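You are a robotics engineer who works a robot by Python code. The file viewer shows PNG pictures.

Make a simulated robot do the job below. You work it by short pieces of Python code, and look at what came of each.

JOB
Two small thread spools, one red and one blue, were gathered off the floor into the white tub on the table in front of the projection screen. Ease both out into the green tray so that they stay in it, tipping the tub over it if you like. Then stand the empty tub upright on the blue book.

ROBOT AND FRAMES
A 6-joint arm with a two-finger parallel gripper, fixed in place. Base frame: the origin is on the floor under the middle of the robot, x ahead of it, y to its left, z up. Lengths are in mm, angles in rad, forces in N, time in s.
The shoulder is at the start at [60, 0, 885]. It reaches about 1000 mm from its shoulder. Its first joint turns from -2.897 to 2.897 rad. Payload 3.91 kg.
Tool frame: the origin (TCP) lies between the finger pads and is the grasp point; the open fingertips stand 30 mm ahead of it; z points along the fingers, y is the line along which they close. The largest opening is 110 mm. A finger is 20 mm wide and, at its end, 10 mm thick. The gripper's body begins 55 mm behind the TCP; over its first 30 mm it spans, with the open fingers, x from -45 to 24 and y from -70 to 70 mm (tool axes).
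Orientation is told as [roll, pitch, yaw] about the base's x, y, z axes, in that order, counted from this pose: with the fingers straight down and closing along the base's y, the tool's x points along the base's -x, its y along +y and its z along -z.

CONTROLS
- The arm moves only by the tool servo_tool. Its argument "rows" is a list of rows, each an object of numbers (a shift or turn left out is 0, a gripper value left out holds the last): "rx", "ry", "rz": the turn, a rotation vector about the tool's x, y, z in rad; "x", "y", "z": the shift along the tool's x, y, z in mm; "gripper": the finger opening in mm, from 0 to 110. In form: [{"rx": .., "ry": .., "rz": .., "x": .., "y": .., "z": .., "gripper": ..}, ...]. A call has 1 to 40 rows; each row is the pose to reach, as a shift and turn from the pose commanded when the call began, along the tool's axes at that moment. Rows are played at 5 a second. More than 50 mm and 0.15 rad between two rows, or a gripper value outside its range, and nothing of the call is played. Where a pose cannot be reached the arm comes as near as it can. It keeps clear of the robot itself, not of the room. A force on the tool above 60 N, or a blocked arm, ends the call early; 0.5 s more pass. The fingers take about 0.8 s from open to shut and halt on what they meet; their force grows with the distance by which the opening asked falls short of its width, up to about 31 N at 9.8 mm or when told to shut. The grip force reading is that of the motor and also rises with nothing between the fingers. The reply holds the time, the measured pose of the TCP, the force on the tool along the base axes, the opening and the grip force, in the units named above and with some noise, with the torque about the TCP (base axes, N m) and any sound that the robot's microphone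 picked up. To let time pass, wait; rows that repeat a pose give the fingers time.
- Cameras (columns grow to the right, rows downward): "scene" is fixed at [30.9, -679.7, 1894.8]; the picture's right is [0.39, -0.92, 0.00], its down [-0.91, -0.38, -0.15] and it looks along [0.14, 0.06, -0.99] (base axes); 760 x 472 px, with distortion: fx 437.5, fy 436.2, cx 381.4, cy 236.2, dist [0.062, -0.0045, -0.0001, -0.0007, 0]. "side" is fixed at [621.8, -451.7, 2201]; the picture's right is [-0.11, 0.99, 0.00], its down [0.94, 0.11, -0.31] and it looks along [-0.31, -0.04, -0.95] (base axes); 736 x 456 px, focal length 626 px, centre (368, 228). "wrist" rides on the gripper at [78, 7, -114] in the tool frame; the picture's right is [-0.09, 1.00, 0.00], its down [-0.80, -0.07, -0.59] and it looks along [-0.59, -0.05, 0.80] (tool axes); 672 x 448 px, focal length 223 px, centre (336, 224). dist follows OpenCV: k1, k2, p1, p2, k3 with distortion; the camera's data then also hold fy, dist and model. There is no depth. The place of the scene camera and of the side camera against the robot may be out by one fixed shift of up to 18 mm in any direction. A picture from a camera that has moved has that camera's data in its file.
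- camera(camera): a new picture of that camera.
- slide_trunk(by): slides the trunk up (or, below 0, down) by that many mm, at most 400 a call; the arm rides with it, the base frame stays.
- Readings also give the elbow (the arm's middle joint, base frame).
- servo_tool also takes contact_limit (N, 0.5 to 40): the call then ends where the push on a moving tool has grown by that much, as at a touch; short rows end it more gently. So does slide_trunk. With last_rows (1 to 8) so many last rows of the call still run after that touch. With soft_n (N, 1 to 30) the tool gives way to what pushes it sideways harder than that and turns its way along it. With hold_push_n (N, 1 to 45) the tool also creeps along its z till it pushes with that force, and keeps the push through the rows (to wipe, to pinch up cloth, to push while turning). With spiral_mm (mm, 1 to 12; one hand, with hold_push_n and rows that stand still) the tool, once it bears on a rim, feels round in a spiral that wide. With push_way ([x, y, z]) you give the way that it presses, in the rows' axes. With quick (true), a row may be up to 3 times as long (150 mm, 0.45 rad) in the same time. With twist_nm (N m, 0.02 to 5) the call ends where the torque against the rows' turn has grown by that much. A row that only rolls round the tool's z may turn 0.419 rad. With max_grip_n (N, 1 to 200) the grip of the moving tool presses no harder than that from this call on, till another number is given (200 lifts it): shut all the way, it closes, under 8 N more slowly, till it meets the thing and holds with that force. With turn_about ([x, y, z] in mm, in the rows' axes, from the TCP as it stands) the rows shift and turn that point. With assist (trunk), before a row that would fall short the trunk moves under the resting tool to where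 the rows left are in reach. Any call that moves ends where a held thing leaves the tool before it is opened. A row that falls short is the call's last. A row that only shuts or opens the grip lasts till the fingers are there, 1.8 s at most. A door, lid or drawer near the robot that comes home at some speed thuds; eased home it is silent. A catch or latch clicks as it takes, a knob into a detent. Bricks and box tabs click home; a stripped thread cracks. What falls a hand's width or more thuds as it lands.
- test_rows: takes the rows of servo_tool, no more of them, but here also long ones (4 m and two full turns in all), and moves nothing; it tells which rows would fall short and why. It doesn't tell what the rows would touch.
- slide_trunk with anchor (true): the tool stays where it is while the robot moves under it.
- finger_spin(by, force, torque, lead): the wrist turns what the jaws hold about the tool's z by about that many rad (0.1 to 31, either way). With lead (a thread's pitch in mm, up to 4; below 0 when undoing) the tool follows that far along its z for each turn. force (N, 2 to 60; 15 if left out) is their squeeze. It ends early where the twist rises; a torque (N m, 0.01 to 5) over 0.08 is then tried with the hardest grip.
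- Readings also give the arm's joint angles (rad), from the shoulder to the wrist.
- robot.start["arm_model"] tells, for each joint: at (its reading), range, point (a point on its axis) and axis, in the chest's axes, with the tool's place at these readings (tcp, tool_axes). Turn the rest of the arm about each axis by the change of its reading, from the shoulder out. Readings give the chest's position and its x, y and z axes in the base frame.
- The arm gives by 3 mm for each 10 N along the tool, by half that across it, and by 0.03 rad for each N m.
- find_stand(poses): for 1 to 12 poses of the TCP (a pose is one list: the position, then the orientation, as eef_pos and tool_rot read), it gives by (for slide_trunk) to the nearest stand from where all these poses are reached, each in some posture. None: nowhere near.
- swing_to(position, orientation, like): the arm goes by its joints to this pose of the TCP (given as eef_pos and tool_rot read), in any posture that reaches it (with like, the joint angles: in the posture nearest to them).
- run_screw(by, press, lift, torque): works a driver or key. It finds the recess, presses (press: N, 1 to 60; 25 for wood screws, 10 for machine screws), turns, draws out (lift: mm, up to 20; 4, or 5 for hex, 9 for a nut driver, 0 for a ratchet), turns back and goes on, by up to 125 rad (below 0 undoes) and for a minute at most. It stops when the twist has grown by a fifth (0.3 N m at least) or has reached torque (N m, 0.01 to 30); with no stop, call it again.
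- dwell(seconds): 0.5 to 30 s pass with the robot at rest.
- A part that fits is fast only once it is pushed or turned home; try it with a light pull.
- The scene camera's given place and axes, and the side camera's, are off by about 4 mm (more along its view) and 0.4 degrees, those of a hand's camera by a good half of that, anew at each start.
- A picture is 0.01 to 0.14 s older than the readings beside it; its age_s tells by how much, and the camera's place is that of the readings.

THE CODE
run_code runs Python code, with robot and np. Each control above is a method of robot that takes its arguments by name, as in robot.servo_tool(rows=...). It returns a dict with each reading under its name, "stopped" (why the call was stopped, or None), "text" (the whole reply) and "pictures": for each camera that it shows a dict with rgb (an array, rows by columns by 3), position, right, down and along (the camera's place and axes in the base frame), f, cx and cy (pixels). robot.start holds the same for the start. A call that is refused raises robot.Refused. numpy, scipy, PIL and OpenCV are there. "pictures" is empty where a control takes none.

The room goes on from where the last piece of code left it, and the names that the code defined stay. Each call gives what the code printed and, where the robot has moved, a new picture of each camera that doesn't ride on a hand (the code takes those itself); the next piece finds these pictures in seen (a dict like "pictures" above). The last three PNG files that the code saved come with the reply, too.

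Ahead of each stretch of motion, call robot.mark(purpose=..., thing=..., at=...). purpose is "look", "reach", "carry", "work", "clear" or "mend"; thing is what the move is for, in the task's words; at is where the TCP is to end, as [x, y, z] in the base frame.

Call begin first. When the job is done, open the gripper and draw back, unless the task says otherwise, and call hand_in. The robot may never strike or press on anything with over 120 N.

Request:
begin()

```text
The code runs in /workdir/runs/start0.
t: 0.0
eef_pos: [405.8, -322.6, 1086.6]
tool_rot: [0.001, -0.001, 0.001]
contact_force: [-0.1, 0.1, -0.7]
torque: [0.03, -0.02, 0.0]
finger_gap: 109.9
gripper_force: 0.1
joint angles: [0.613, 0.36, 0.0, 1.112, 0.0, 1.669, -0.611]
elbow: [144.5, -57.0, 1307.0]
trunk travel left (down, up): [-300.0, 240.0]
chest position: [0.2, -0.4, 885.1]
chest axes: [[1.0, -0.0004, -0.0006], [0.0004, 1.0, 0.0009], [0.0006, -0.0009, 1.0]]
at 0 s; pictures: scene, side
```

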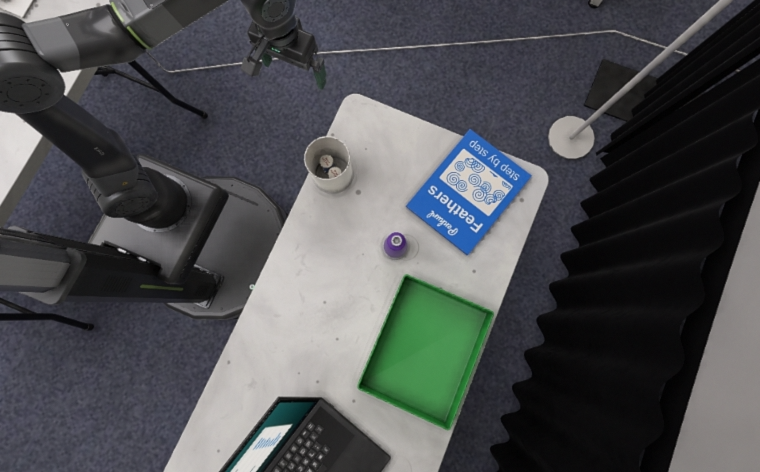

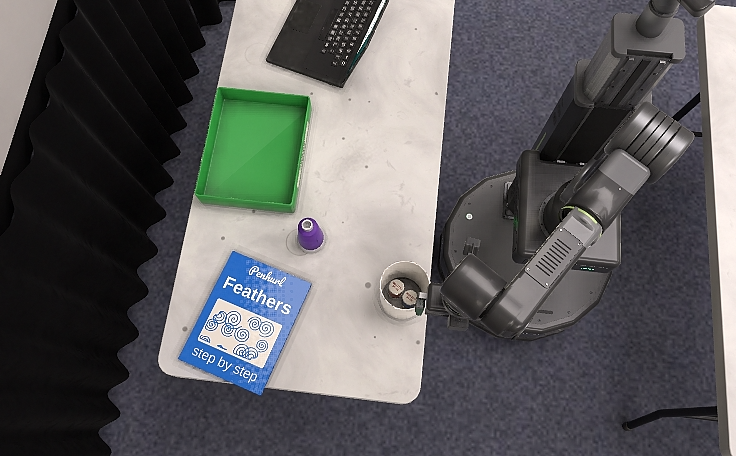

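```python
from PIL import Image
import cv2
print(robot.start.keys())
print(robot.start['arm_model'])
P=robot.start['pictures']
for k,v in P.items():
    print(k,{a:(b if a!='rgb' else b.shape) for a,b in v.items()})
def crop(p,box,s,name):
    im=Image.fromarray(p['rgb']).crop(box); im=im.resize((im.width*s,im.height*s),Image.LANCZOS); im.save(name)
w=robot.camera(camera='wrist')
print(w['text'])
W0=w['pictures']['wrist']
print({a:(b if a!='rgb' else b.shape) for a,b in W0.items()})
crop(W0,(0,0,672,448),2,'w0.png')
crop(P['scene'],(280,110,440,280),6,'sc.png')
crop(P['side'],(270,190,450,340),6,'si.png')
```

```text
dict_keys(['stopped', 'text', 't', 'eef_pos', 'tool_rot', 'contact_force', 'torque', 'finger_gap', 'gripper_force', 'joint angles', 'elbow', 'trunk travel left (down, up)', 'chest position', 'chest axes', 'pictures', 'arm_model'])
{'at': [0.61209, 0.35971, 0.0, 1.11247, 0.0, 1.66941, -0.61174], 'range': [[-2.86234, 2.86234], [-1.46608, 2.05949], [0.0, 0.0], [0.03491, 2.6529], [-2.86234, 2.86234], [-2.00713, 2.00713], [-3.00197, 3.00197]], 'point': [[59.6, 0.6, -179.8], [59.5, 0.8, 0.2], [96.6, -25.2, 120.9], [144.9, -58.9, 420.3], [242.7, -127.6, 382.0], [404.7, -320.9, 406.4], [404.8, -320.9, 336.4]], 'axis': [[0.0006, -0.0009, -1.0], [0.5745, 0.8185, -0.0004], [0.0, 0.0, 0.0], [0.5745, 0.8185, -0.0004], [0.8145, -0.5716, 0.0994], [0.5745, 0.8185, -0.0005], [0.0005, -0.0009, -1.0]], 'slides': [False, False, False, False, False, False, False], 'tcp': [404.8, -321.0, 201.4], 'tool_axes': [[-1.0, 0.0003, -0.0005], [0.0003, 1.0, -0.0009], [0.0005, -0.0009, -1.0]]}
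scene {'position': array([  30.9, -679.7, 1894.8]), 'right': array([ 0.389 , -0.9212,  0.    ]), 'down': array([-0.9107, -0.3846, -0.1509]), 'along': array([ 0.139 ,  0.0587, -0.9886]), 'f': 437.5, 'cx': 381.4, 'cy': 236.2, 'fy': 436.2, 'dist': array([ 0.062 , -0.0045, -0.0001, -0.0007,  0.    ]), 'model': 'radial', 'age_s': 0.082, 'rgb': (472, 760, 3)}
wrist {'position': array([ 327.9, -315.6, 1198.7]), 'right': array([0.0888, 0.9961, 0.0011]), 'down': array([ 0.8009, -0.072 ,  0.5945]), 'along': array([ 0.5922, -0.0519, -0.8041]), 'f': 223.4, 'cx': 336.0, 'cy': 224.0, 'age_s': 0.1, 'rgb': (448, 672, 3)}
side {'position': array([ 621.8, -451.7, 2201. ]), 'right': array([-0.1136,  0.9935,  0.    ]), 'down': array([ 0.9442,  0.108 , -0.3113]), 'along': array([-0.3092, -0.0354, -0.9503]), 'f': 626.4, 'cx': 368.0, 'cy': 228.0, 'age_s': 0.099, 'rgb': (456, 736, 3)}
taken
{'position': array([ 327.9, -315.6, 1198.7]), 'right': array([0.0888, 0.9961, 0.0011]), 'down': array([ 0.8009, -0.072 ,  0.5945]), 'along': array([ 0.5922, -0.0519, -0.8041]), 'f': 223.4, 'cx': 336.0, 'cy': 224.0, 'age_s': 0.1, 'rgb': (448, 672, 3)}
at 0 s; pictures: w0.png, sc.png, si.png
```

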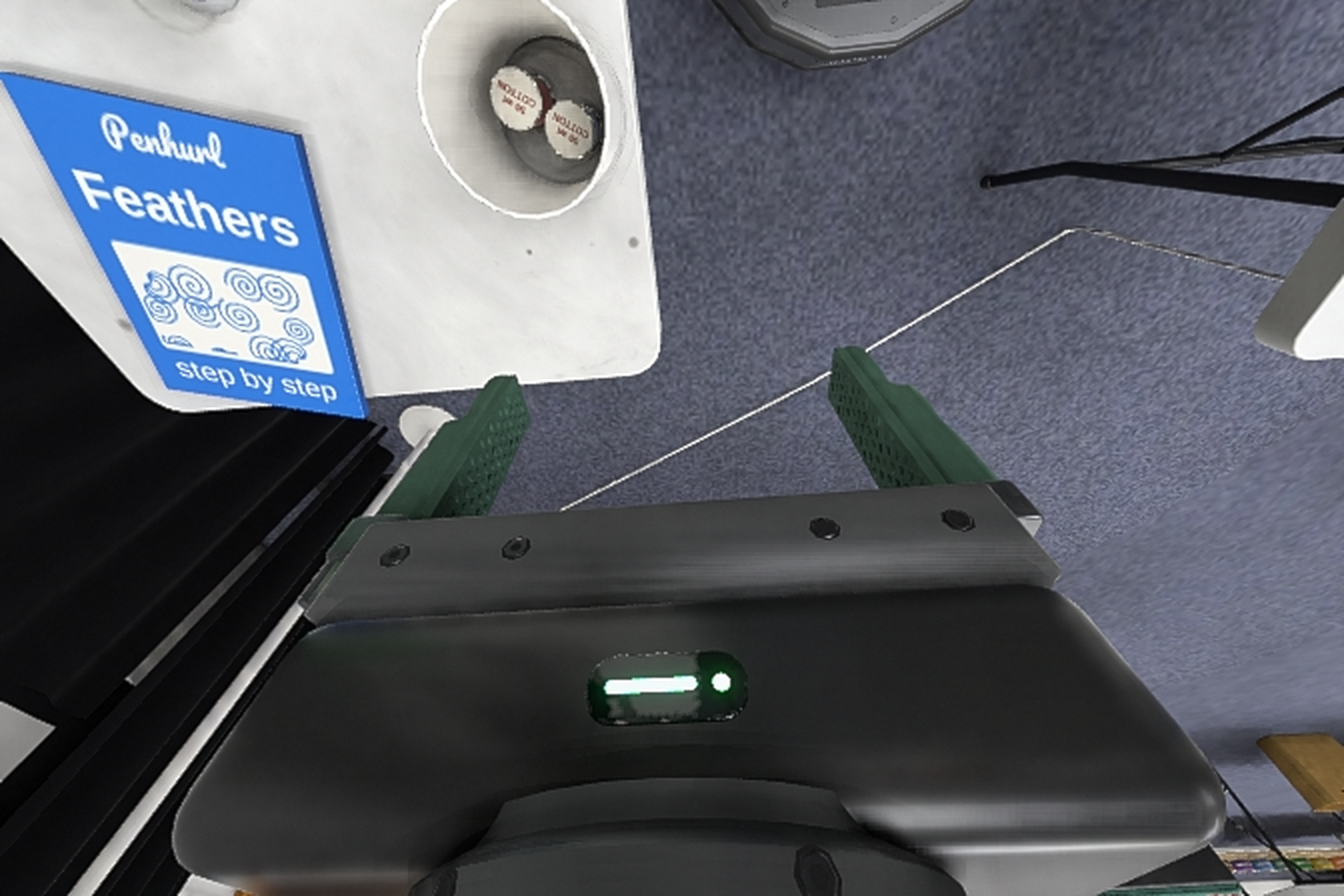

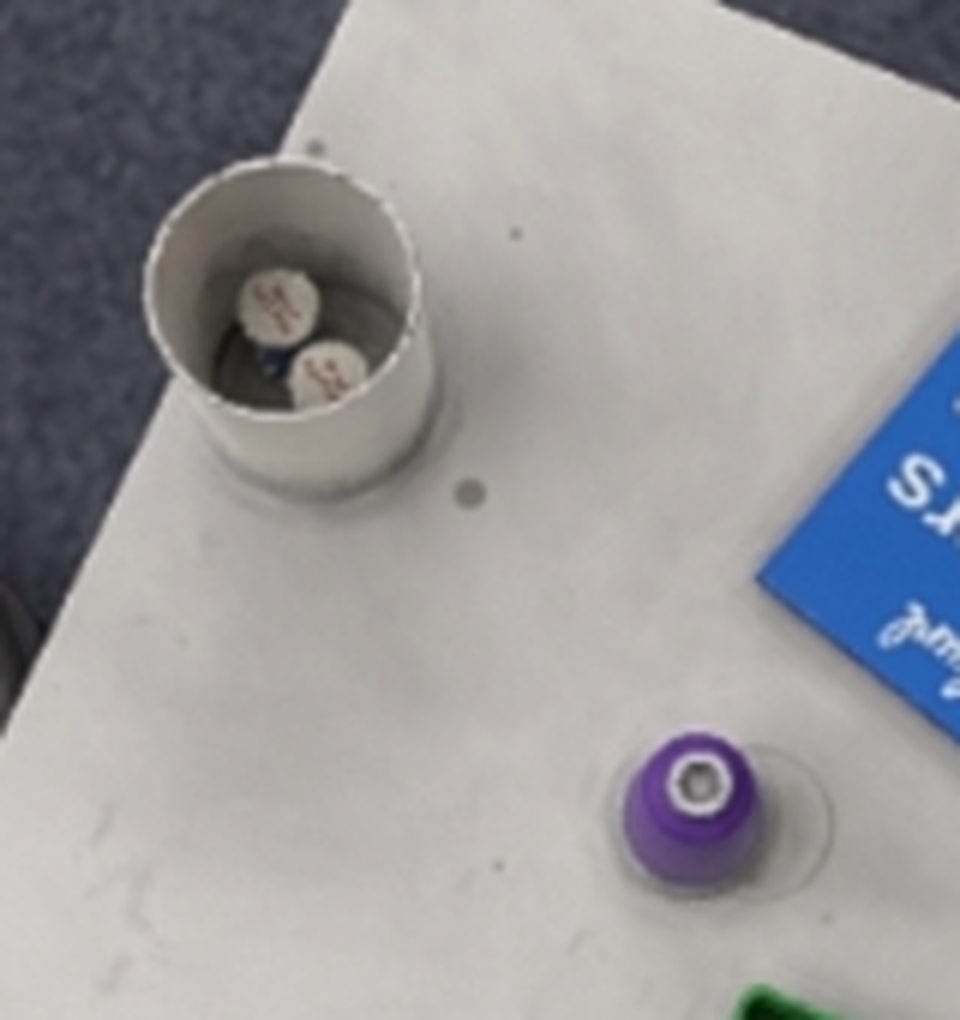

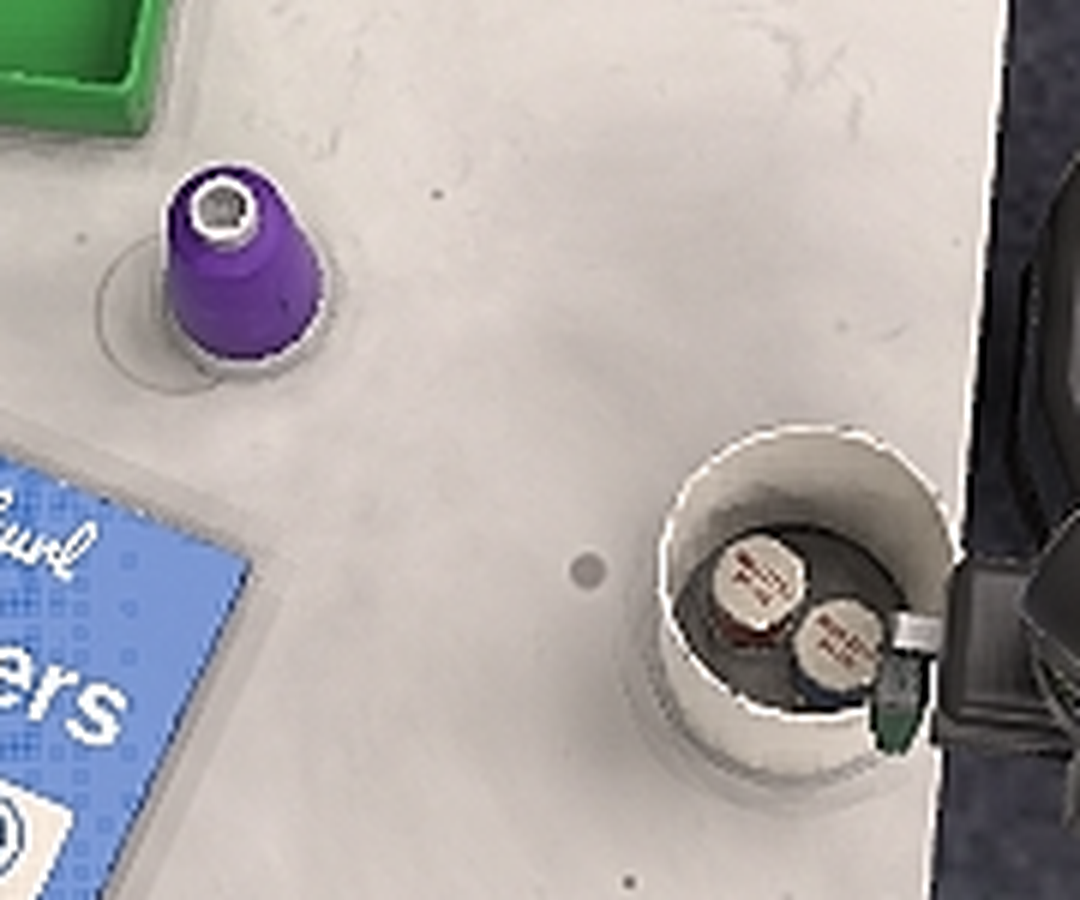

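```python
def proj(p,X):
    X=np.atleast_2d(np.array(X,float))-p['position']
    x=X@p['right']/(X@p['along']); y=X@p['down']/(X@p['along'])
    if 'dist' in p:
        k1,k2,p1,p2,k3=p['dist']; r2=x*x+y*y; s=1+k1*r2+k2*r2**2+k3*r2**3
        x,y=x*s+2*p1*x*y+p2*(r2+2*x*x), y*s+p1*(r2+2*y*y)+2*p2*x*y
    return np.stack([p['cx']+p['f']*x,p['cy']+p.get('fy',p['f'])*y],1)
def ray(p,u,v):
    x=(u-p['cx'])/p['f']; y=(v-p['cy'])/p.get('fy',p['f'])
    if 'dist' in p:
        x,y=cv2.undistortPoints(np.array([[[x,y]]],float),np.eye(3),np.array(p['dist']))[0,0]
    d=p['along']+x*p['right']+y*p['down']; return d/np.linalg.norm(d)
def onz(p,u,v,z):
    d=ray(p,u,v); return p['position']+d*(z-p['position'][2])/d[2]
def tri(obs):
    A=np.zeros((3,3));b=np.zeros(3)
    for p,u,v in obs:
        d=ray(p,u,v);M=np.eye(3)-np.outer(d,d);A+=M;b+=M@p['position']
    X=np.linalg.solve(A,b)
    return X.round(1),[ (proj(p,X)[0]-[u,v]).round(1) for p,u,v in obs]
SC,SI=P['scene'],P['side']
crop(SC,(340,255,510,440),6,'sc.png')
crop(SI,(180,70,330,230),6,'si.png')
crop(W0,(190,0,350,140),7,'w0.png')
```

```text
at 0 s; pictures: sc.png, si.png, w0.png
```

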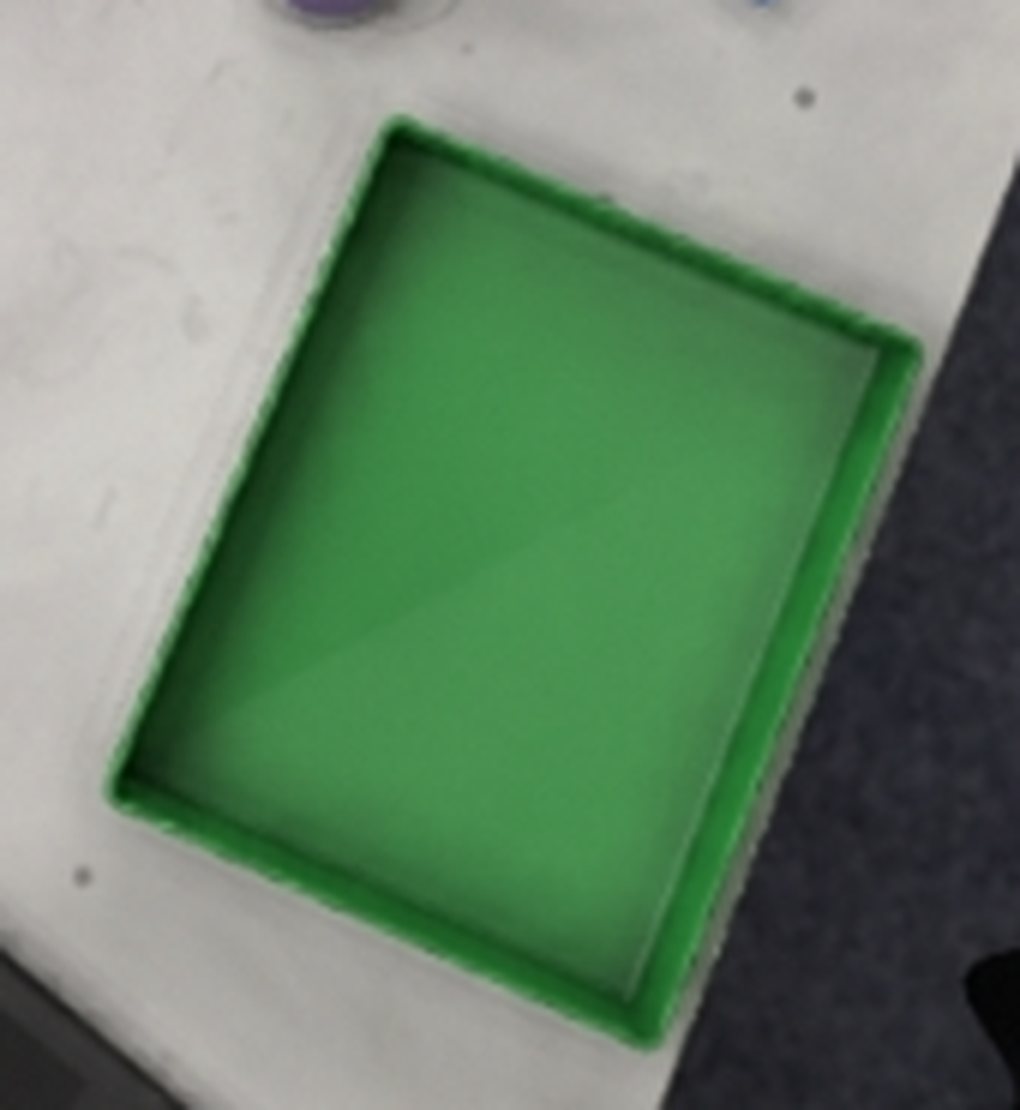

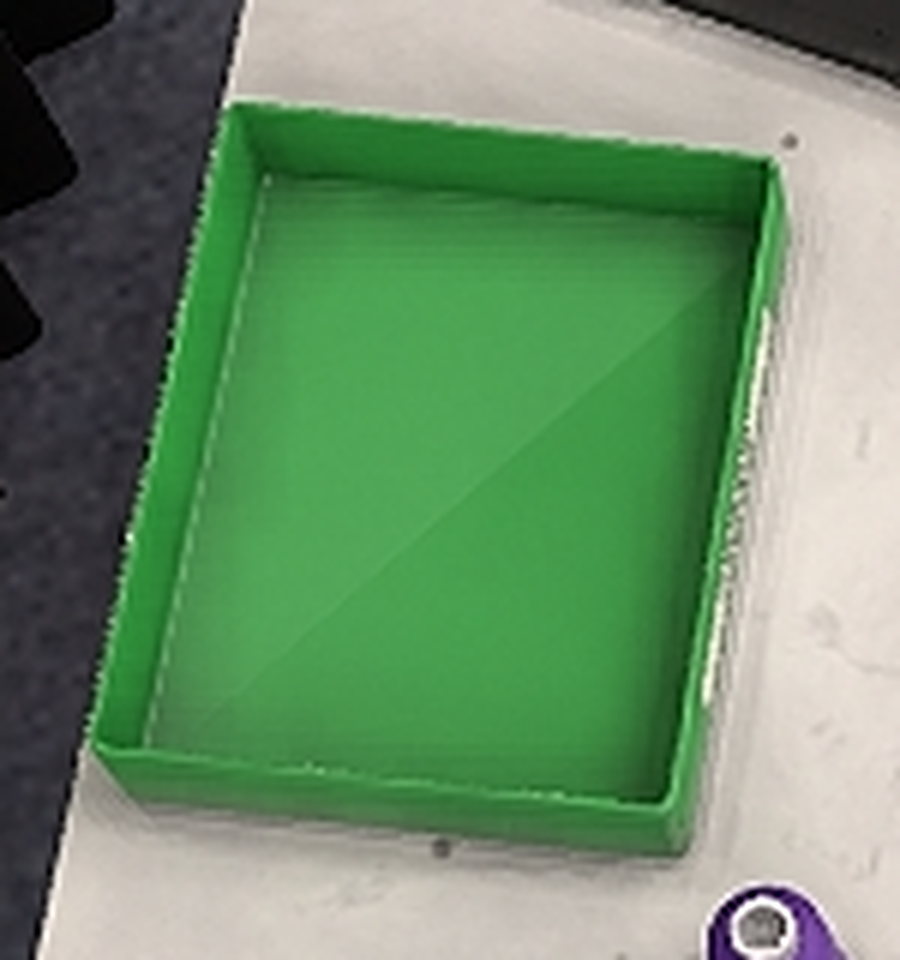

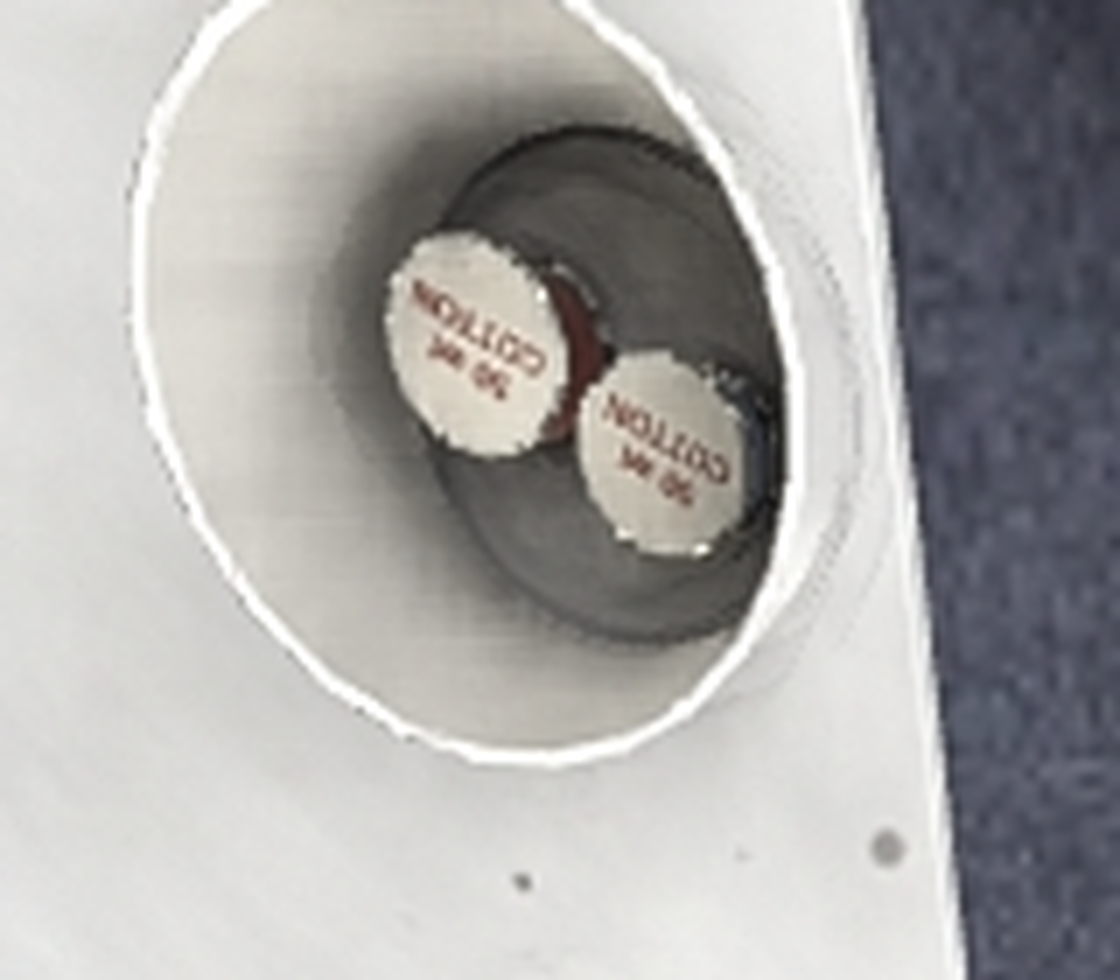

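```python
crop(SC,(390,115,560,270),6,'sc.png')
crop(SI,(150,235,330,410),6,'si.png')
crop(W0,(0,0,220,230),5,'w0.png')
```

```text
at 0 s; pictures: sc.png, si.png, w0.png
```

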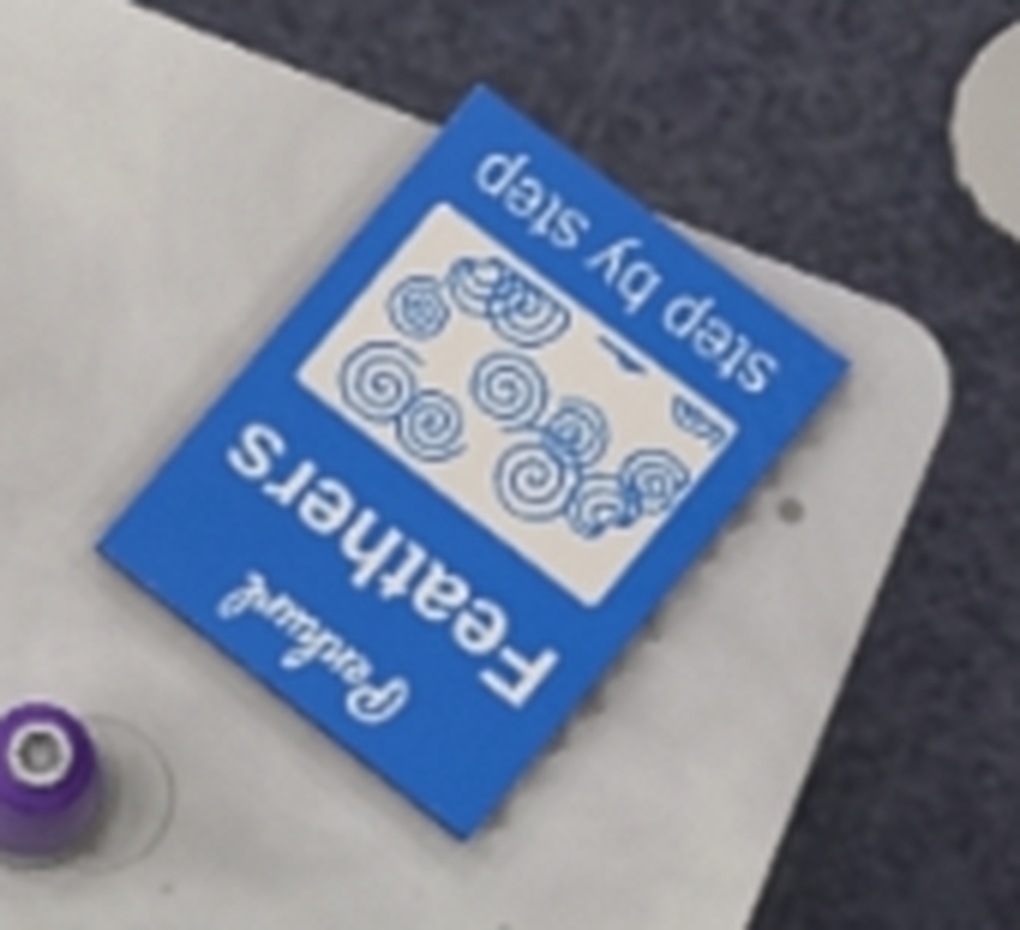

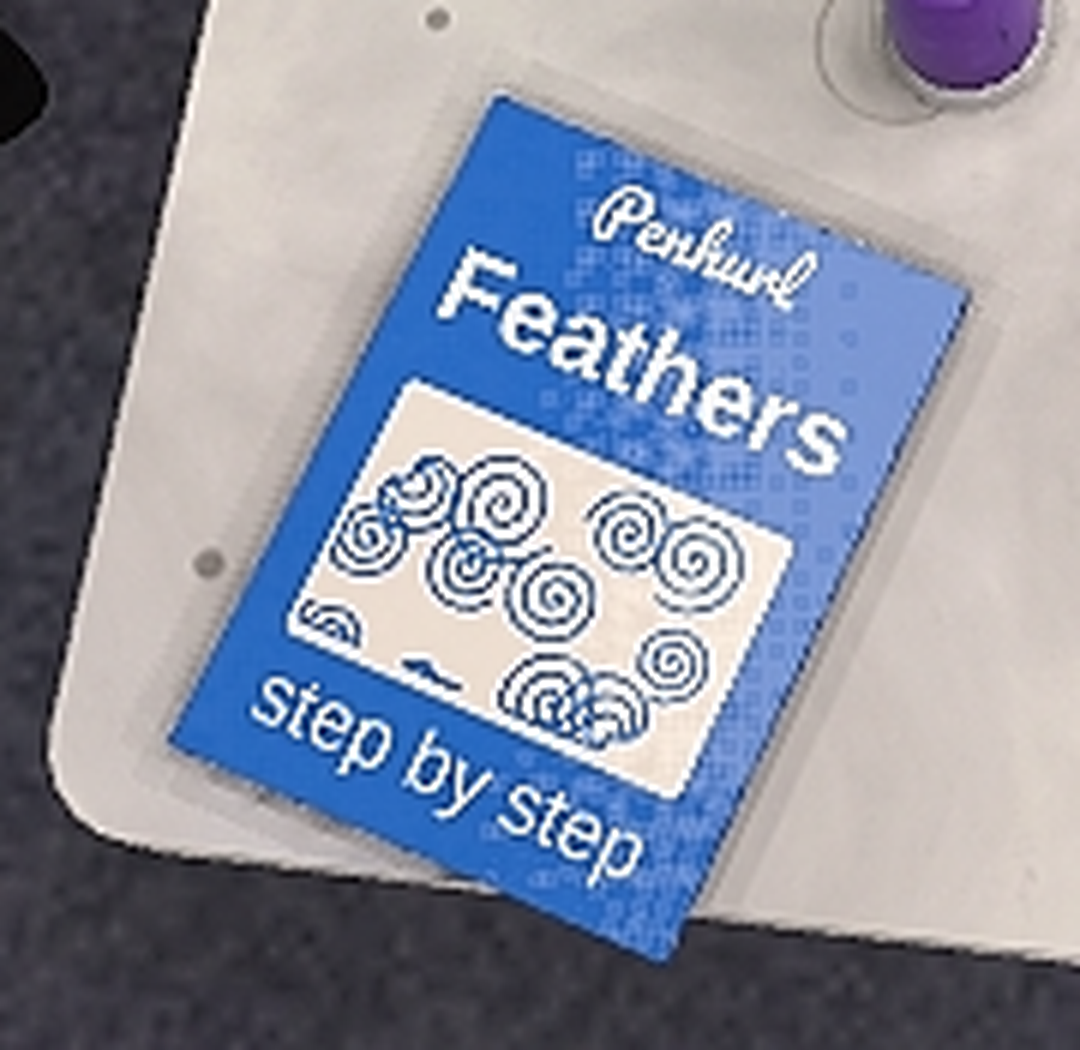

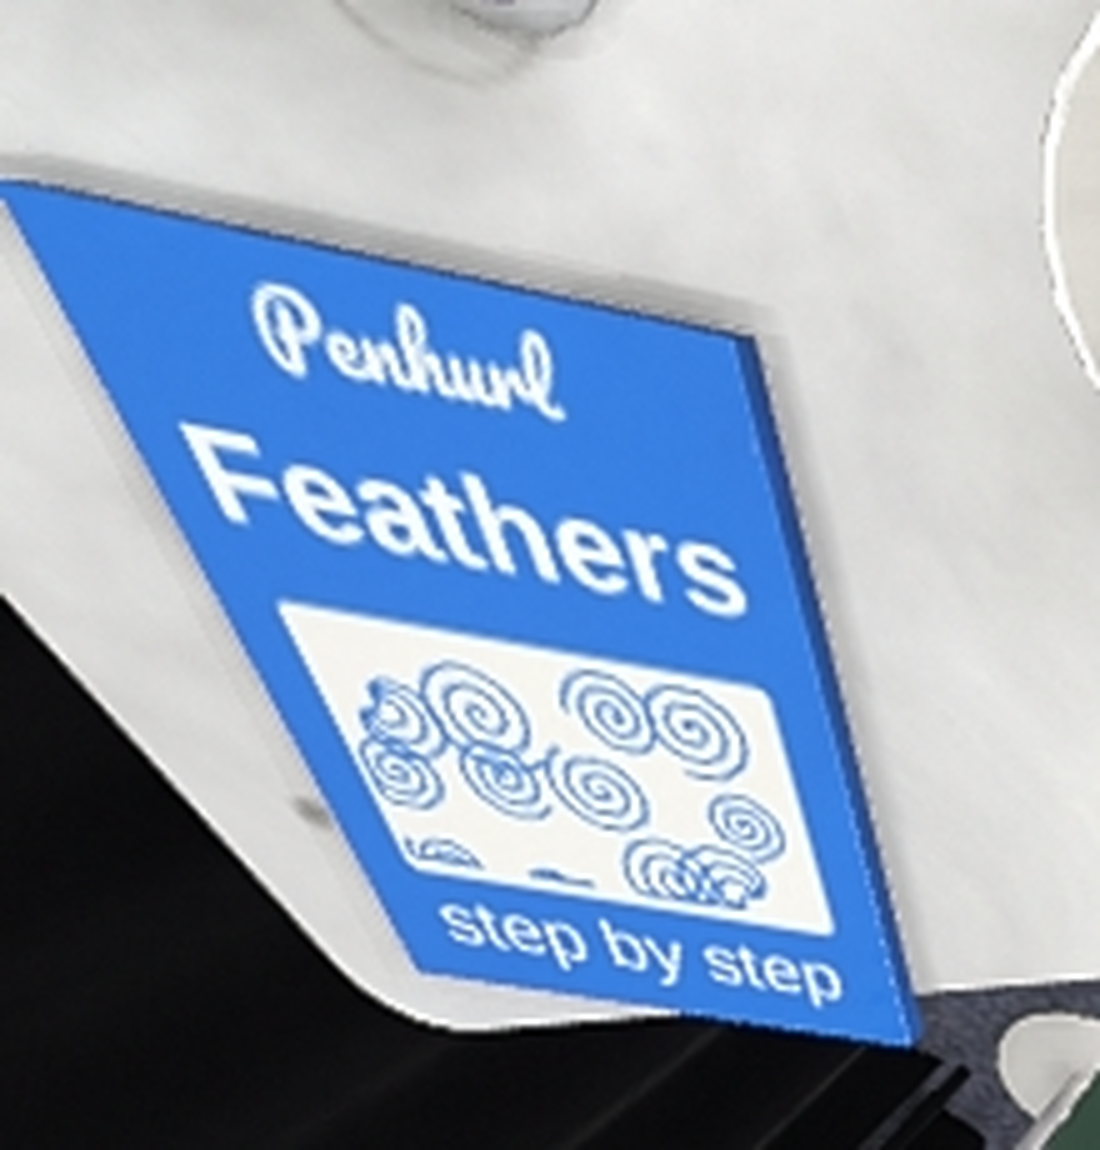

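```python
def c(o,s): return lambda u,v:(o[0]+u/s,o[1]+v/s)
scB=c((390,115),6); siB=c((150,235),6); wB=c((0,0),5)
scT=c((340,255),6); siT=c((180,70),6); wU=c((190,0),7)
scU=c((280,110),6); siU=c((270,190),6)
F={
'bookTR':(scB(97,546),siB(970,292),wB(738,340)),
'bookTL':(scB(467,838),siB(499,93),wB(-3,183)),
'bookBL':(scB(851,363),siB(168,741),wB(420,970)),
'bookBR':(scB(480,83),siB(664,967),wB(908,1048)),
'picTL':(scB(594,608),siB(410,378),wB(277,601)),
'picTR':(scB(295,376),siB(795,543),wB(770,688)),
'picBR':(scB(442,201),siB(676,801),wB(835,936)),
'picBL':(scB(739,430),siB(287,630),wB(410,866)),
'spot':(scB(790,511),siB(208,564),wB(312,812)),
'spotU':(scU(516,234),siU(629,882),wU(522,882)),
'spotE':(scU(316,148),None,wU(887,849)),
'spotU2':(scU(470,493),siU(588,571),None),
'spot3':(scT(804,97),siB(437,19),None),
'spot4':(scT(82,876),siT(790,141),None),
'red':(scU(329,381),siU(759,580),wU(478,345)),
'blue':(scU(279,307),siU(840,645),wU(663,453)),
'cone':(scU(700,783),siU(222,208),None),
'tr1':(scT(395,118),siT(675,808),None),
'tr2':(scT(922,345),siT(92,750),None),
'tr3':(scT(655,1050),siT(230,102),None),
'tr4':(scT(107,798),siT(777,158),None),
'trf2':(scT(880,348),None,None),
'trf3':(scT(627,997),siT(266,177),None),
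}
for k,(a,b,w) in F.items():
    s=k+' '
    if a and b: s+=' sc+si '+str(tri([(SC,*a),(SI,*b)]))
    if a and w: s+='\n    sc+w '+str(tri([(SC,*a),(W0,*w)]))
    if b and w: s+='\n    si+w '+str(tri([(SI,*b),(W0,*w)]))
    print(s)
```

```text
bookTR  sc+si (array([ 298. , -633. ,  718.5]), [array([-2.6, -0.2]), array([-2.9,  0.6])])
    sc+w (array([ 305.7, -641.9,  721.3]), [array([ 1.5, -1.7]), array([-0.3, -4.2])])
    si+w (array([ 309. , -620. ,  760.2]), [array([0.3, 1.8]), array([-2.6, -2.8])])
bookTL  sc+si (array([ 237.6, -836.4,  722.5]), [array([-2.8, -0.3]), array([-3.1,  0.3])])
    sc+w (array([ 245. , -844.8,  732.5]), [array([ 1.8, -2.1]), array([-1.8, -5.7])])
    si+w (array([ 251.3, -818.3,  761.1]), [array([-0.1,  2.1]), array([-4.6, -4.2])])
bookBL  sc+si (array([ 509.6, -917.1,  723.5]), [array([-3. , -0.3]), array([-3.5,  0.2])])
    sc+w (array([ 518.8, -923.4,  733.6]), [array([ 1.6, -3.5]), array([-1.7, -4.4])])
    si+w (array([ 514.8, -895.4,  760.8]), [array([0.6, 1.8]), array([-2.4, -1.2])])
bookBR  sc+si (array([ 571.9, -712.5,  719.5]), [array([-2.9, -0.1]), array([-3.5,  0.6])])
    sc+w (array([ 579.7, -718.5,  733.8]), [array([ 1.2, -3.9]), array([-1.5, -4.4])])
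    si+w (array([ 573. , -695.7,  764.9]), [array([0.5, 0.9]), array([-1. , -0.5])])
picTL  sc+si (array([ 358.1, -851. ,  721.5]), [array([-2.9, -0.3]), array([-3.3,  0.3])])
    sc+w (array([ 366.3, -858.8,  732.2]), [array([ 1.8, -2.7]), array([-1.6, -5. ])])
    si+w (array([ 367.9, -831.2,  761.5]), [array([0.3, 1.8]), array([-3.1, -2.2])])
picTR  sc+si (array([ 406.5, -686.6,  722.8]), [array([-2.5, -0.2]), array([-3. ,  0.5])])
    sc+w (array([ 416. , -694.4,  725.8]), [array([ 1.5, -2.5]), array([-0.8, -4.2])])
    si+w (array([ 413.7, -672.2,  760.1]), [array([0.6, 1.7]), array([-2.3, -1.7])])
picBR  sc+si (array([ 510.3, -717.4,  723.1]), [array([-2.8, -0.2]), array([-3.4,  0.5])])
    sc+w (array([ 520.8, -724.3,  730.1]), [array([ 1.4, -3.5]), array([-1.3, -4.5])])
    si+w (array([ 514.5, -700.5,  763.9]), [array([0.8, 1.5]), array([-1.9, -1.1])])
picBL  sc+si (array([ 462. , -881.6,  719. ]), [array([-3.2, -0.3]), array([-3.8,  0.3])])
    sc+w (array([ 470. , -888.4,  733.6]), [array([ 1.7, -3.4]), array([-1.7, -4.8])])
    si+w (array([ 468.3, -858.9,  763. ]), [array([0.4, 1.5]), array([-2.1, -1.2])])
spot  sc+si (array([ 438.7, -919.2,  710. ]), [array([-2.8, -0.3]), array([-3.2,  0.2])])
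    sc+w (array([ 446.7, -925.1,  723. ]), [array([ 1.8, -3.2]), array([-1.7, -4.7])])
    si+w (array([ 446.1, -897.8,  749.9]), [array([0.4, 1.7]), array([-2.5, -1.5])])
spotU  sc+si (array([ 407.5, -466.4,  711.4]), [array([-2.4, -0.1]), array([-2.7,  0.8])])
    sc+w (array([ 420.5, -472. ,  700.2]), [array([ 1.4, -2. ]), array([ 0.1, -3.6])])
    si+w (array([ 413.9, -457.9,  758.4]), [array([0.8, 1. ]), array([-1.5, -1. ])])
spotE 
    sc+w (array([ 425.9, -363.8,  684.4]), [array([ 1.2, -1.5]), array([ 0.5, -2.7])])
spotU2  sc+si (array([ 284.6, -496.3,  710.8]), [array([-2.2, -0.1]), array([-2.5,  0.7])])
spot3  sc+si (array([ 205. , -870.7,  708.2]), [array([-2.5, -0.3]), array([-2.7,  0.2])])
spot4  sc+si (array([-230.1, -707.3,  697.9]), [array([-1.6, -0. ]), array([-1.5,  0.4])])
red  sc+si (array([ 294.2, -428. ,  770.4]), [array([-2.2, -0.1]), array([-2.4,  0.8])])
    sc+w (array([ 302.4, -432.5,  758. ]), [array([ 1. , -0.8]), array([ 0.6, -2.6])])
    si+w (array([ 305. , -421.6,  813.4]), [array([0.7, 1.6]), array([-2.2, -2.8])])
blue  sc+si (array([ 316.4, -394.3,  771.4]), [array([-2.2, -0.1]), array([-2.4,  0.8])])
    sc+w (array([ 325.6, -397. ,  754.3]), [array([ 0.9, -0.7]), array([ 0.6, -2.1])])
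    si+w (array([ 326. , -389. ,  816.7]), [array([0.8, 1.1]), array([-1.8, -1.8])])
cone  sc+si (array([ 184.1, -649.6,  825.4]), [array([-2.3, -0.1]), array([-2.5,  0.5])])
tr1  sc+si (array([ 119. , -702.3,  767.1]), [array([-3. , -0.2]), array([-3.2,  0.6])])
tr2  sc+si (array([ 118.3, -943.9,  763.1]), [array([-2.9, -0.5]), array([-3. ,  0.1])])
tr3  sc+si (array([-186.4, -943.7,  761. ]), [array([-2.5, -0.5]), array([-2.3,  0.1])])
tr4  sc+si (array([-184.9, -702. ,  761.2]), [array([-2.1, -0. ]), array([-2. ,  0.5])])
trf2 
trf3  sc+si (array([-182.2, -939. ,  704.5]), [array([-2.2, -0.4]), array([-2.1,  0.1])])
at 0 s; pictures: none, as the robot has not moved
```

```python
def avg(cam,n=6):
    ps=[robot.camera(camera=cam)['pictures'][cam] for _ in range(n)]
    p=dict(ps[0]); p['rgb']=np.mean([q['rgb'].astype(float) for q in ps],0).round().astype(np.uint8); return p
SC=avg('scene');SI=avg('side');W0=avg('wrist')
crop(SC,(295,125,365,205),14,'sc.png')
crop(SI,(370,252,440,332),14,'si.png')
crop(SC,(230,0,350,100),9,'g.png')
```

```text
at 0 s; pictures: sc.png, si.png, g.png
```

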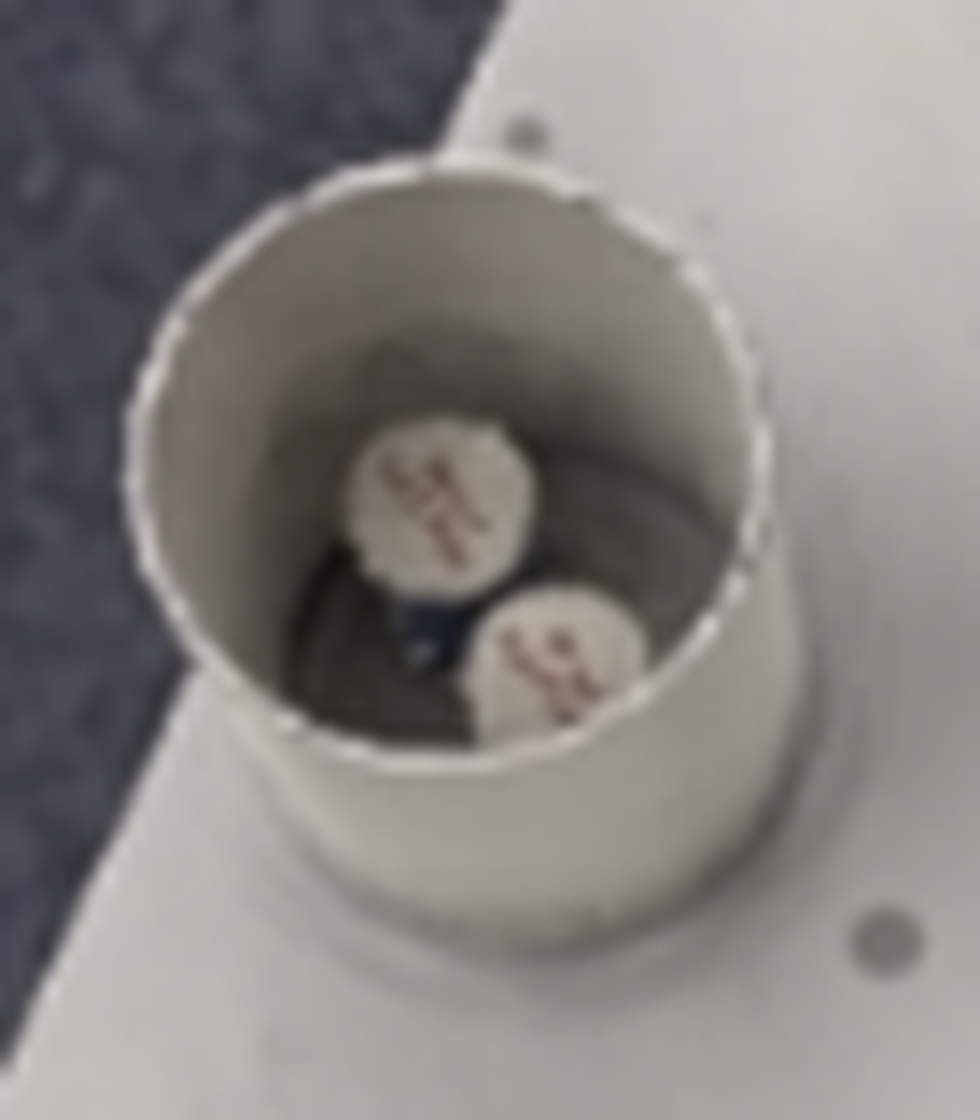

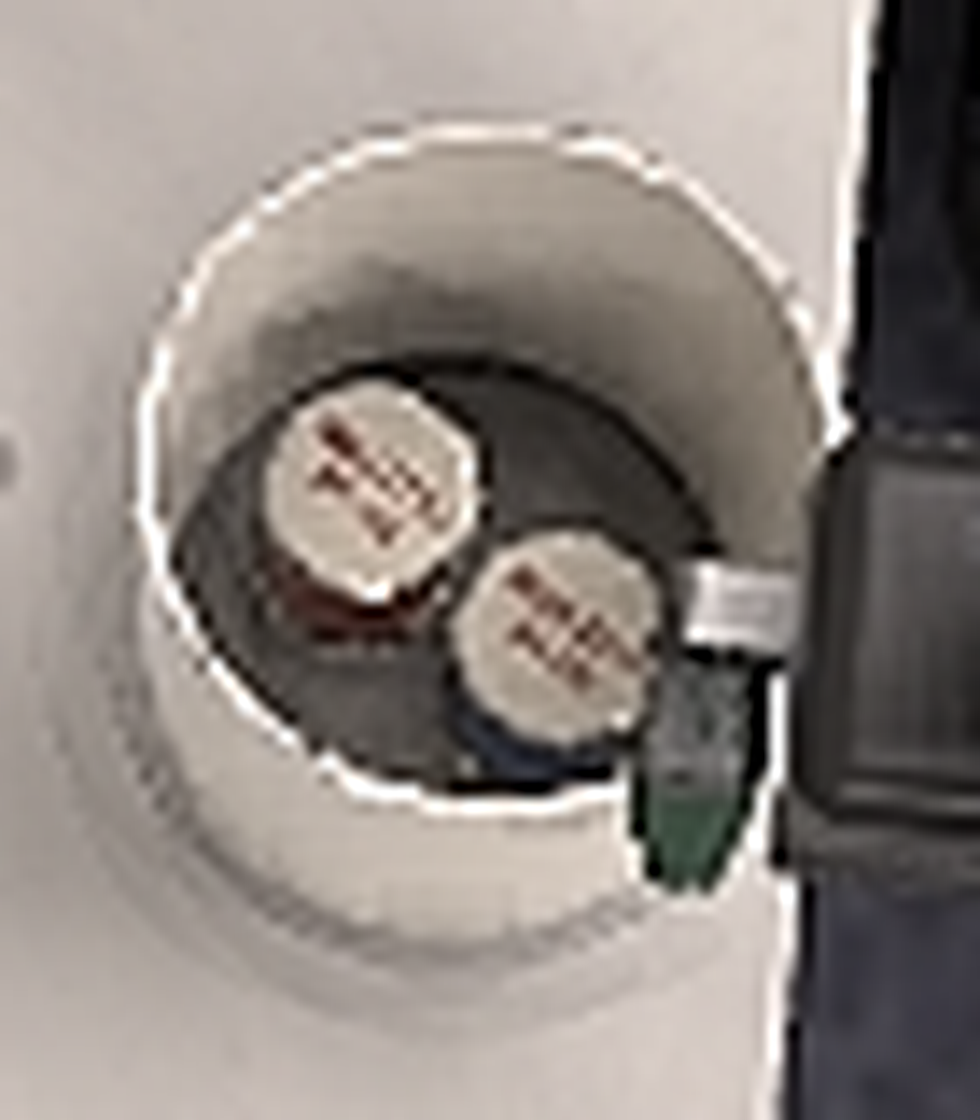

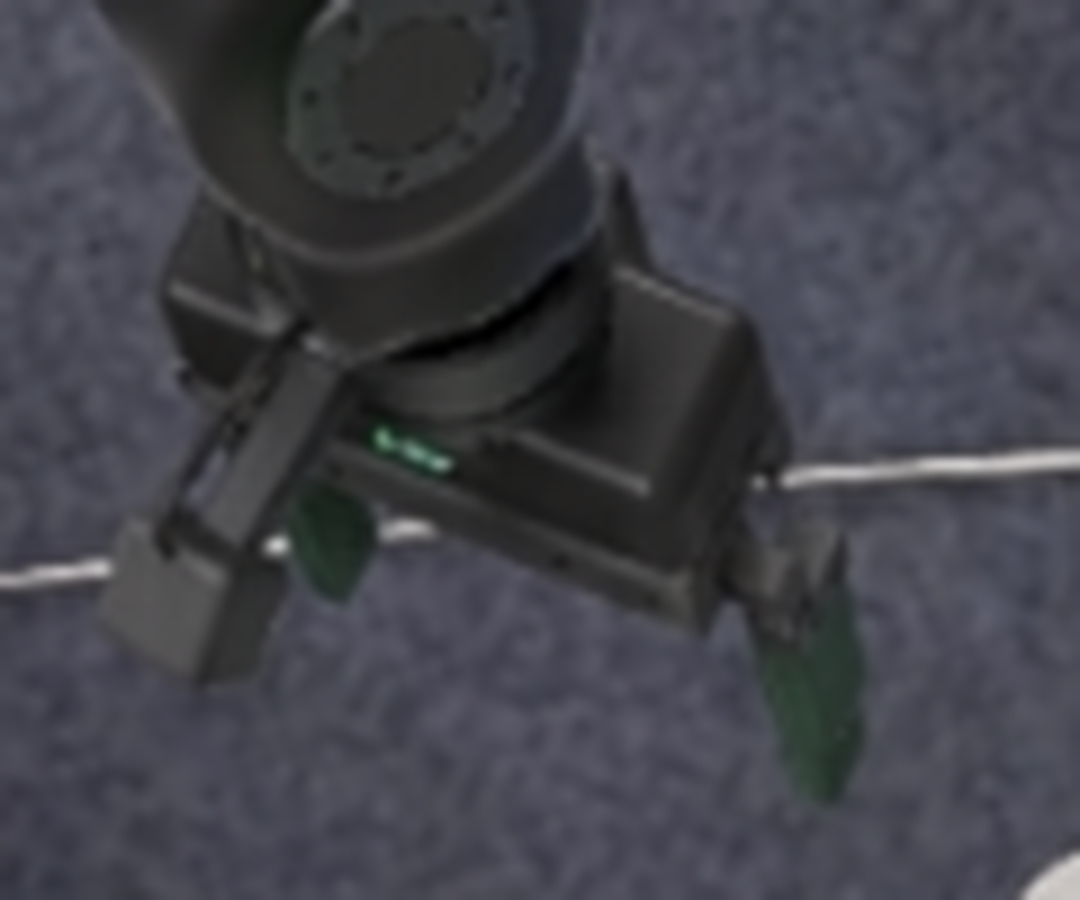

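```python
from scipy.optimize import least_squares
from scipy.spatial.transform import Rotation as Rot
sc14=c((295,125),14); si14=c((370,252),14); scG=c((230,0),9)
rim={'sc':[sc14(*q) for q in [(450,165),(340,185),(205,285),(148,400),(133,480),(160,590),(288,722),(380,760),(470,763),(560,745),(706,630),(760,450),(695,275),(560,182)]],
 'si':[si14(*q) for q in [(490,132),(360,156),(245,225),(190,305),(150,430),(152,530),(215,675),(290,742),(360,785),(470,808),(570,802),(610,148),(720,210),(830,420)]],
 'w':[wU(*q) for q in [(235,15),(165,125),(139,250),(152,405),(190,500),(240,585),(340,690),(450,748),(550,758),(660,727),(750,635),(795,480),(790,380),(765,260),(680,105),(590,15)]]}
flo={'sc':[sc14(*q) for q in [(290,660),(320,570),(560,455),(660,480),(720,530)]],
 'si':[si14(*q) for q in [(180,545),(230,460),(460,358),(560,378),(640,430),(712,540)]],
 'w':[wU(*q) for q in [(445,215),(500,155),(580,128),(650,140),(715,180),(440,470),(480,560),(550,620),(630,643),(700,630)]]}
bas={'sc':[sc14(*q) for q in [(330,870),(430,930),(540,945),(650,915),(760,820),(803,700)]],
 'si':[si14(*q) for q in [(190,810),(270,900),(370,945),(470,952),(580,925)]]}
def adj(p,q):
    R=Rot.from_rotvec(q[3:6]).as_matrix(); o=dict(p); o['position']=p['position']+q[:3]
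    for k in('right','down','along'): o[k]=R@p[k]
    return o
names=[k for k in F if sum(x is not None for x in F[k])>=2]
X0=[]
for k in names:
    obs=[(p,*x) for p,x in zip((SC,SI,W0),F[k]) if x]; X0.append(tri(obs)[0])
tcp=np.array([405.8,-322.6,1086.6])
tips=[('sc',scG(824,803),tcp+[0,-59,-30]),('sc',scG(338,602),tcp+[0,59,-30]),('si',si14(680,888),tcp+[0,-59,-30])]
def circ_res(p,uv,cx,cy,z,r):
    out=[]
    for u,v in uv:
        X=onz(p,u,v,z); d=np.hypot(X[0]-cx,X[1]-cy)-r
        out.append(d*p['f']/((X-p['position'])@p['along']))
    return out
def res(x,ret=False):
    cams={'sc':adj(SC,x[0:6]),'si':adj(SI,x[6:12]),'w':adj(W0,x[12:18])}
    zt,zb,ztr,tx,ty,zr,rr,rf,rb=x[18:27]; X=x[27:].reshape(-1,3)
    r=list(x[0:3]/10)+list(x[3:6]/0.006)+list(x[6:9]/10)+list(x[9:12]/0.006)+list(x[12:15]/2)+list(x[15:18]/0.004)
    for k,Xk in zip(names,X):
        for cn,o in zip(('sc','si','w'),F[k]):
            if o: r+=list((proj(cams[cn],Xk)[0]-o)/0.4)
        if k.startswith('spot'): r.append((Xk[2]-zt)/0.3)
        if k.startswith(('book','pic')): r.append((Xk[2]-zb)/0.3)
        if k in('tr1','tr2','tr3','tr4'): r.append((Xk[2]-ztr)/0.3)
    for cn,o,Xk in tips: r+=list((proj(cams[cn],Xk)[0]-o)/1.2)
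    for cn in rim: r+=list(np.array(circ_res(cams[cn],rim[cn],tx,ty,zr,rr))/0.5)
    for cn in flo: r+=list(np.array(circ_res(cams[cn],flo[cn],tx,ty,zt+4,rf))/0.8)
    for cn in bas: r+=list(np.array(circ_res(cams[cn],bas[cn],tx,ty,zt,rb))/0.8)
    if ret: return cams,dict(zip(names,X))
    return np.array(r)
x0=np.r_[np.zeros(18),720,732,775,310,-412,850,54,48,50,np.ravel(X0)]
sol=least_squares(res,x0,x_scale=np.r_[np.tile([1,1,1,.001,.001,.001],3),np.ones(len(x0)-18)])
x=sol.x; cov=np.linalg.inv(sol.jac.T@sol.jac); sd=np.sqrt(np.diag(cov))
np.set_printoptions(suppress=True,precision=3,linewidth=150)
print(sol.cost*2,len(sol.fun)-len(x)); print(x[:18].reshape(3,6))
for n,a,b in zip('zt zb ztr tx ty zr rr rf rb'.split(),x[18:27],sd[18:27]): print(n,round(a,1),round(b,1))
cams,PT=res(x,True)
for k,v in PT.items(): print(k,v.round(1))
for cn,o,Xk in tips: print(proj(cams[cn],Xk)[0]-o)
```

```text
87.0460112868703 137
[[20.459 14.741 -2.513  0.004 -0.001  0.003]
 [ 0.606  0.635 -0.37  -0.    -0.004 -0.001]
 [ 0.684 -1.06   3.848  0.002  0.001 -0.003]]
zt 750.9 4.4
zb 761.5 4.2
ztr 807.7 4.6
tx 318.9 1.3
ty -405.8 1.3
zr 879.1 3.3
rr 53.2 0.4
rf 47.2 0.5
rb 52.7 0.7
bookTR [ 312.2 -620.1  761.4]
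bookTL [ 254.4 -818.2  761.6]
bookBL [ 517.7 -896.   761.5]
bookBR [ 576.8 -698.4  761.6]
picTL [ 370.7 -831.8  761.6]
picTR [ 417.  -672.3  761.5]
picBR [ 518.1 -702.7  761.6]
picBL [ 470.8 -861.2  761.6]
spot [ 448.6 -897.7  750.9]
spotU [ 417.8 -459.5  750.9]
spotE [ 418.9 -359.9  751. ]
spotU2 [ 298.8 -488.6  751. ]
spot3 [ 222.6 -850.4  750.9]
spot4 [-193.8 -692.   750.9]
red [ 307.7 -422.3  807.8]
blue [ 328.5 -389.5  808.5]
cone [ 201.6 -637.2  865.1]
tr1 [ 139.  -687.9  807.7]
tr2 [ 139.3 -920.2  807.7]
tr3 [-152.9 -919.4  807.7]
tr4 [-152.1 -687.4  807.7]
trf3 [-148.8 -914.8  753.3]
[ 0.931 -2.596]
[ 1.66  -2.202]
[ 0.634 -3.729]
at 0 s; pictures: none, as the robot has not moved
```

```python
from PIL import ImageDraw
def circ(cx,cy,z,r,n=72):
    t=np.linspace(0,2*np.pi,n); return np.stack([cx+r*np.cos(t),cy+r*np.sin(t),np.full(n,z)],1)
def overlay(p,box,s,name,curves=(),lo=0,hi=255,dots=True):
    a=np.clip((p['rgb'].astype(float)-lo)/(hi-lo)*255,0,255).astype(np.uint8)
    im=Image.fromarray(a).crop(box); im=im.resize((im.width*s,im.height*s),Image.BICUBIC); d=ImageDraw.Draw(im)
    for X,col in curves:
        uv=(proj(p,X)-box[:2])*s
        for u,v in uv: d.ellipse([u-1.5,v-1.5,u+1.5,v+1.5],fill=col)
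    im.save(name)
tx,ty=x[21:23]
cur=[(circ(tx,ty,751,54.5),'red'),(circ(tx,ty,751,50),'blue'),(circ(tx,ty,879,54.5),'green')]
overlay(cams['w'],(260,0,340,125),9,'w0.png',cur,170,255)
overlay(cams['sc'],(295,125,365,205),14,'sc.png',cur,100,220)
overlay(cams['si'],(370,252,440,332),14,'si.png',cur,130,240)
```

```text
at 0 s; pictures: w0.png, sc.png, si.png
```

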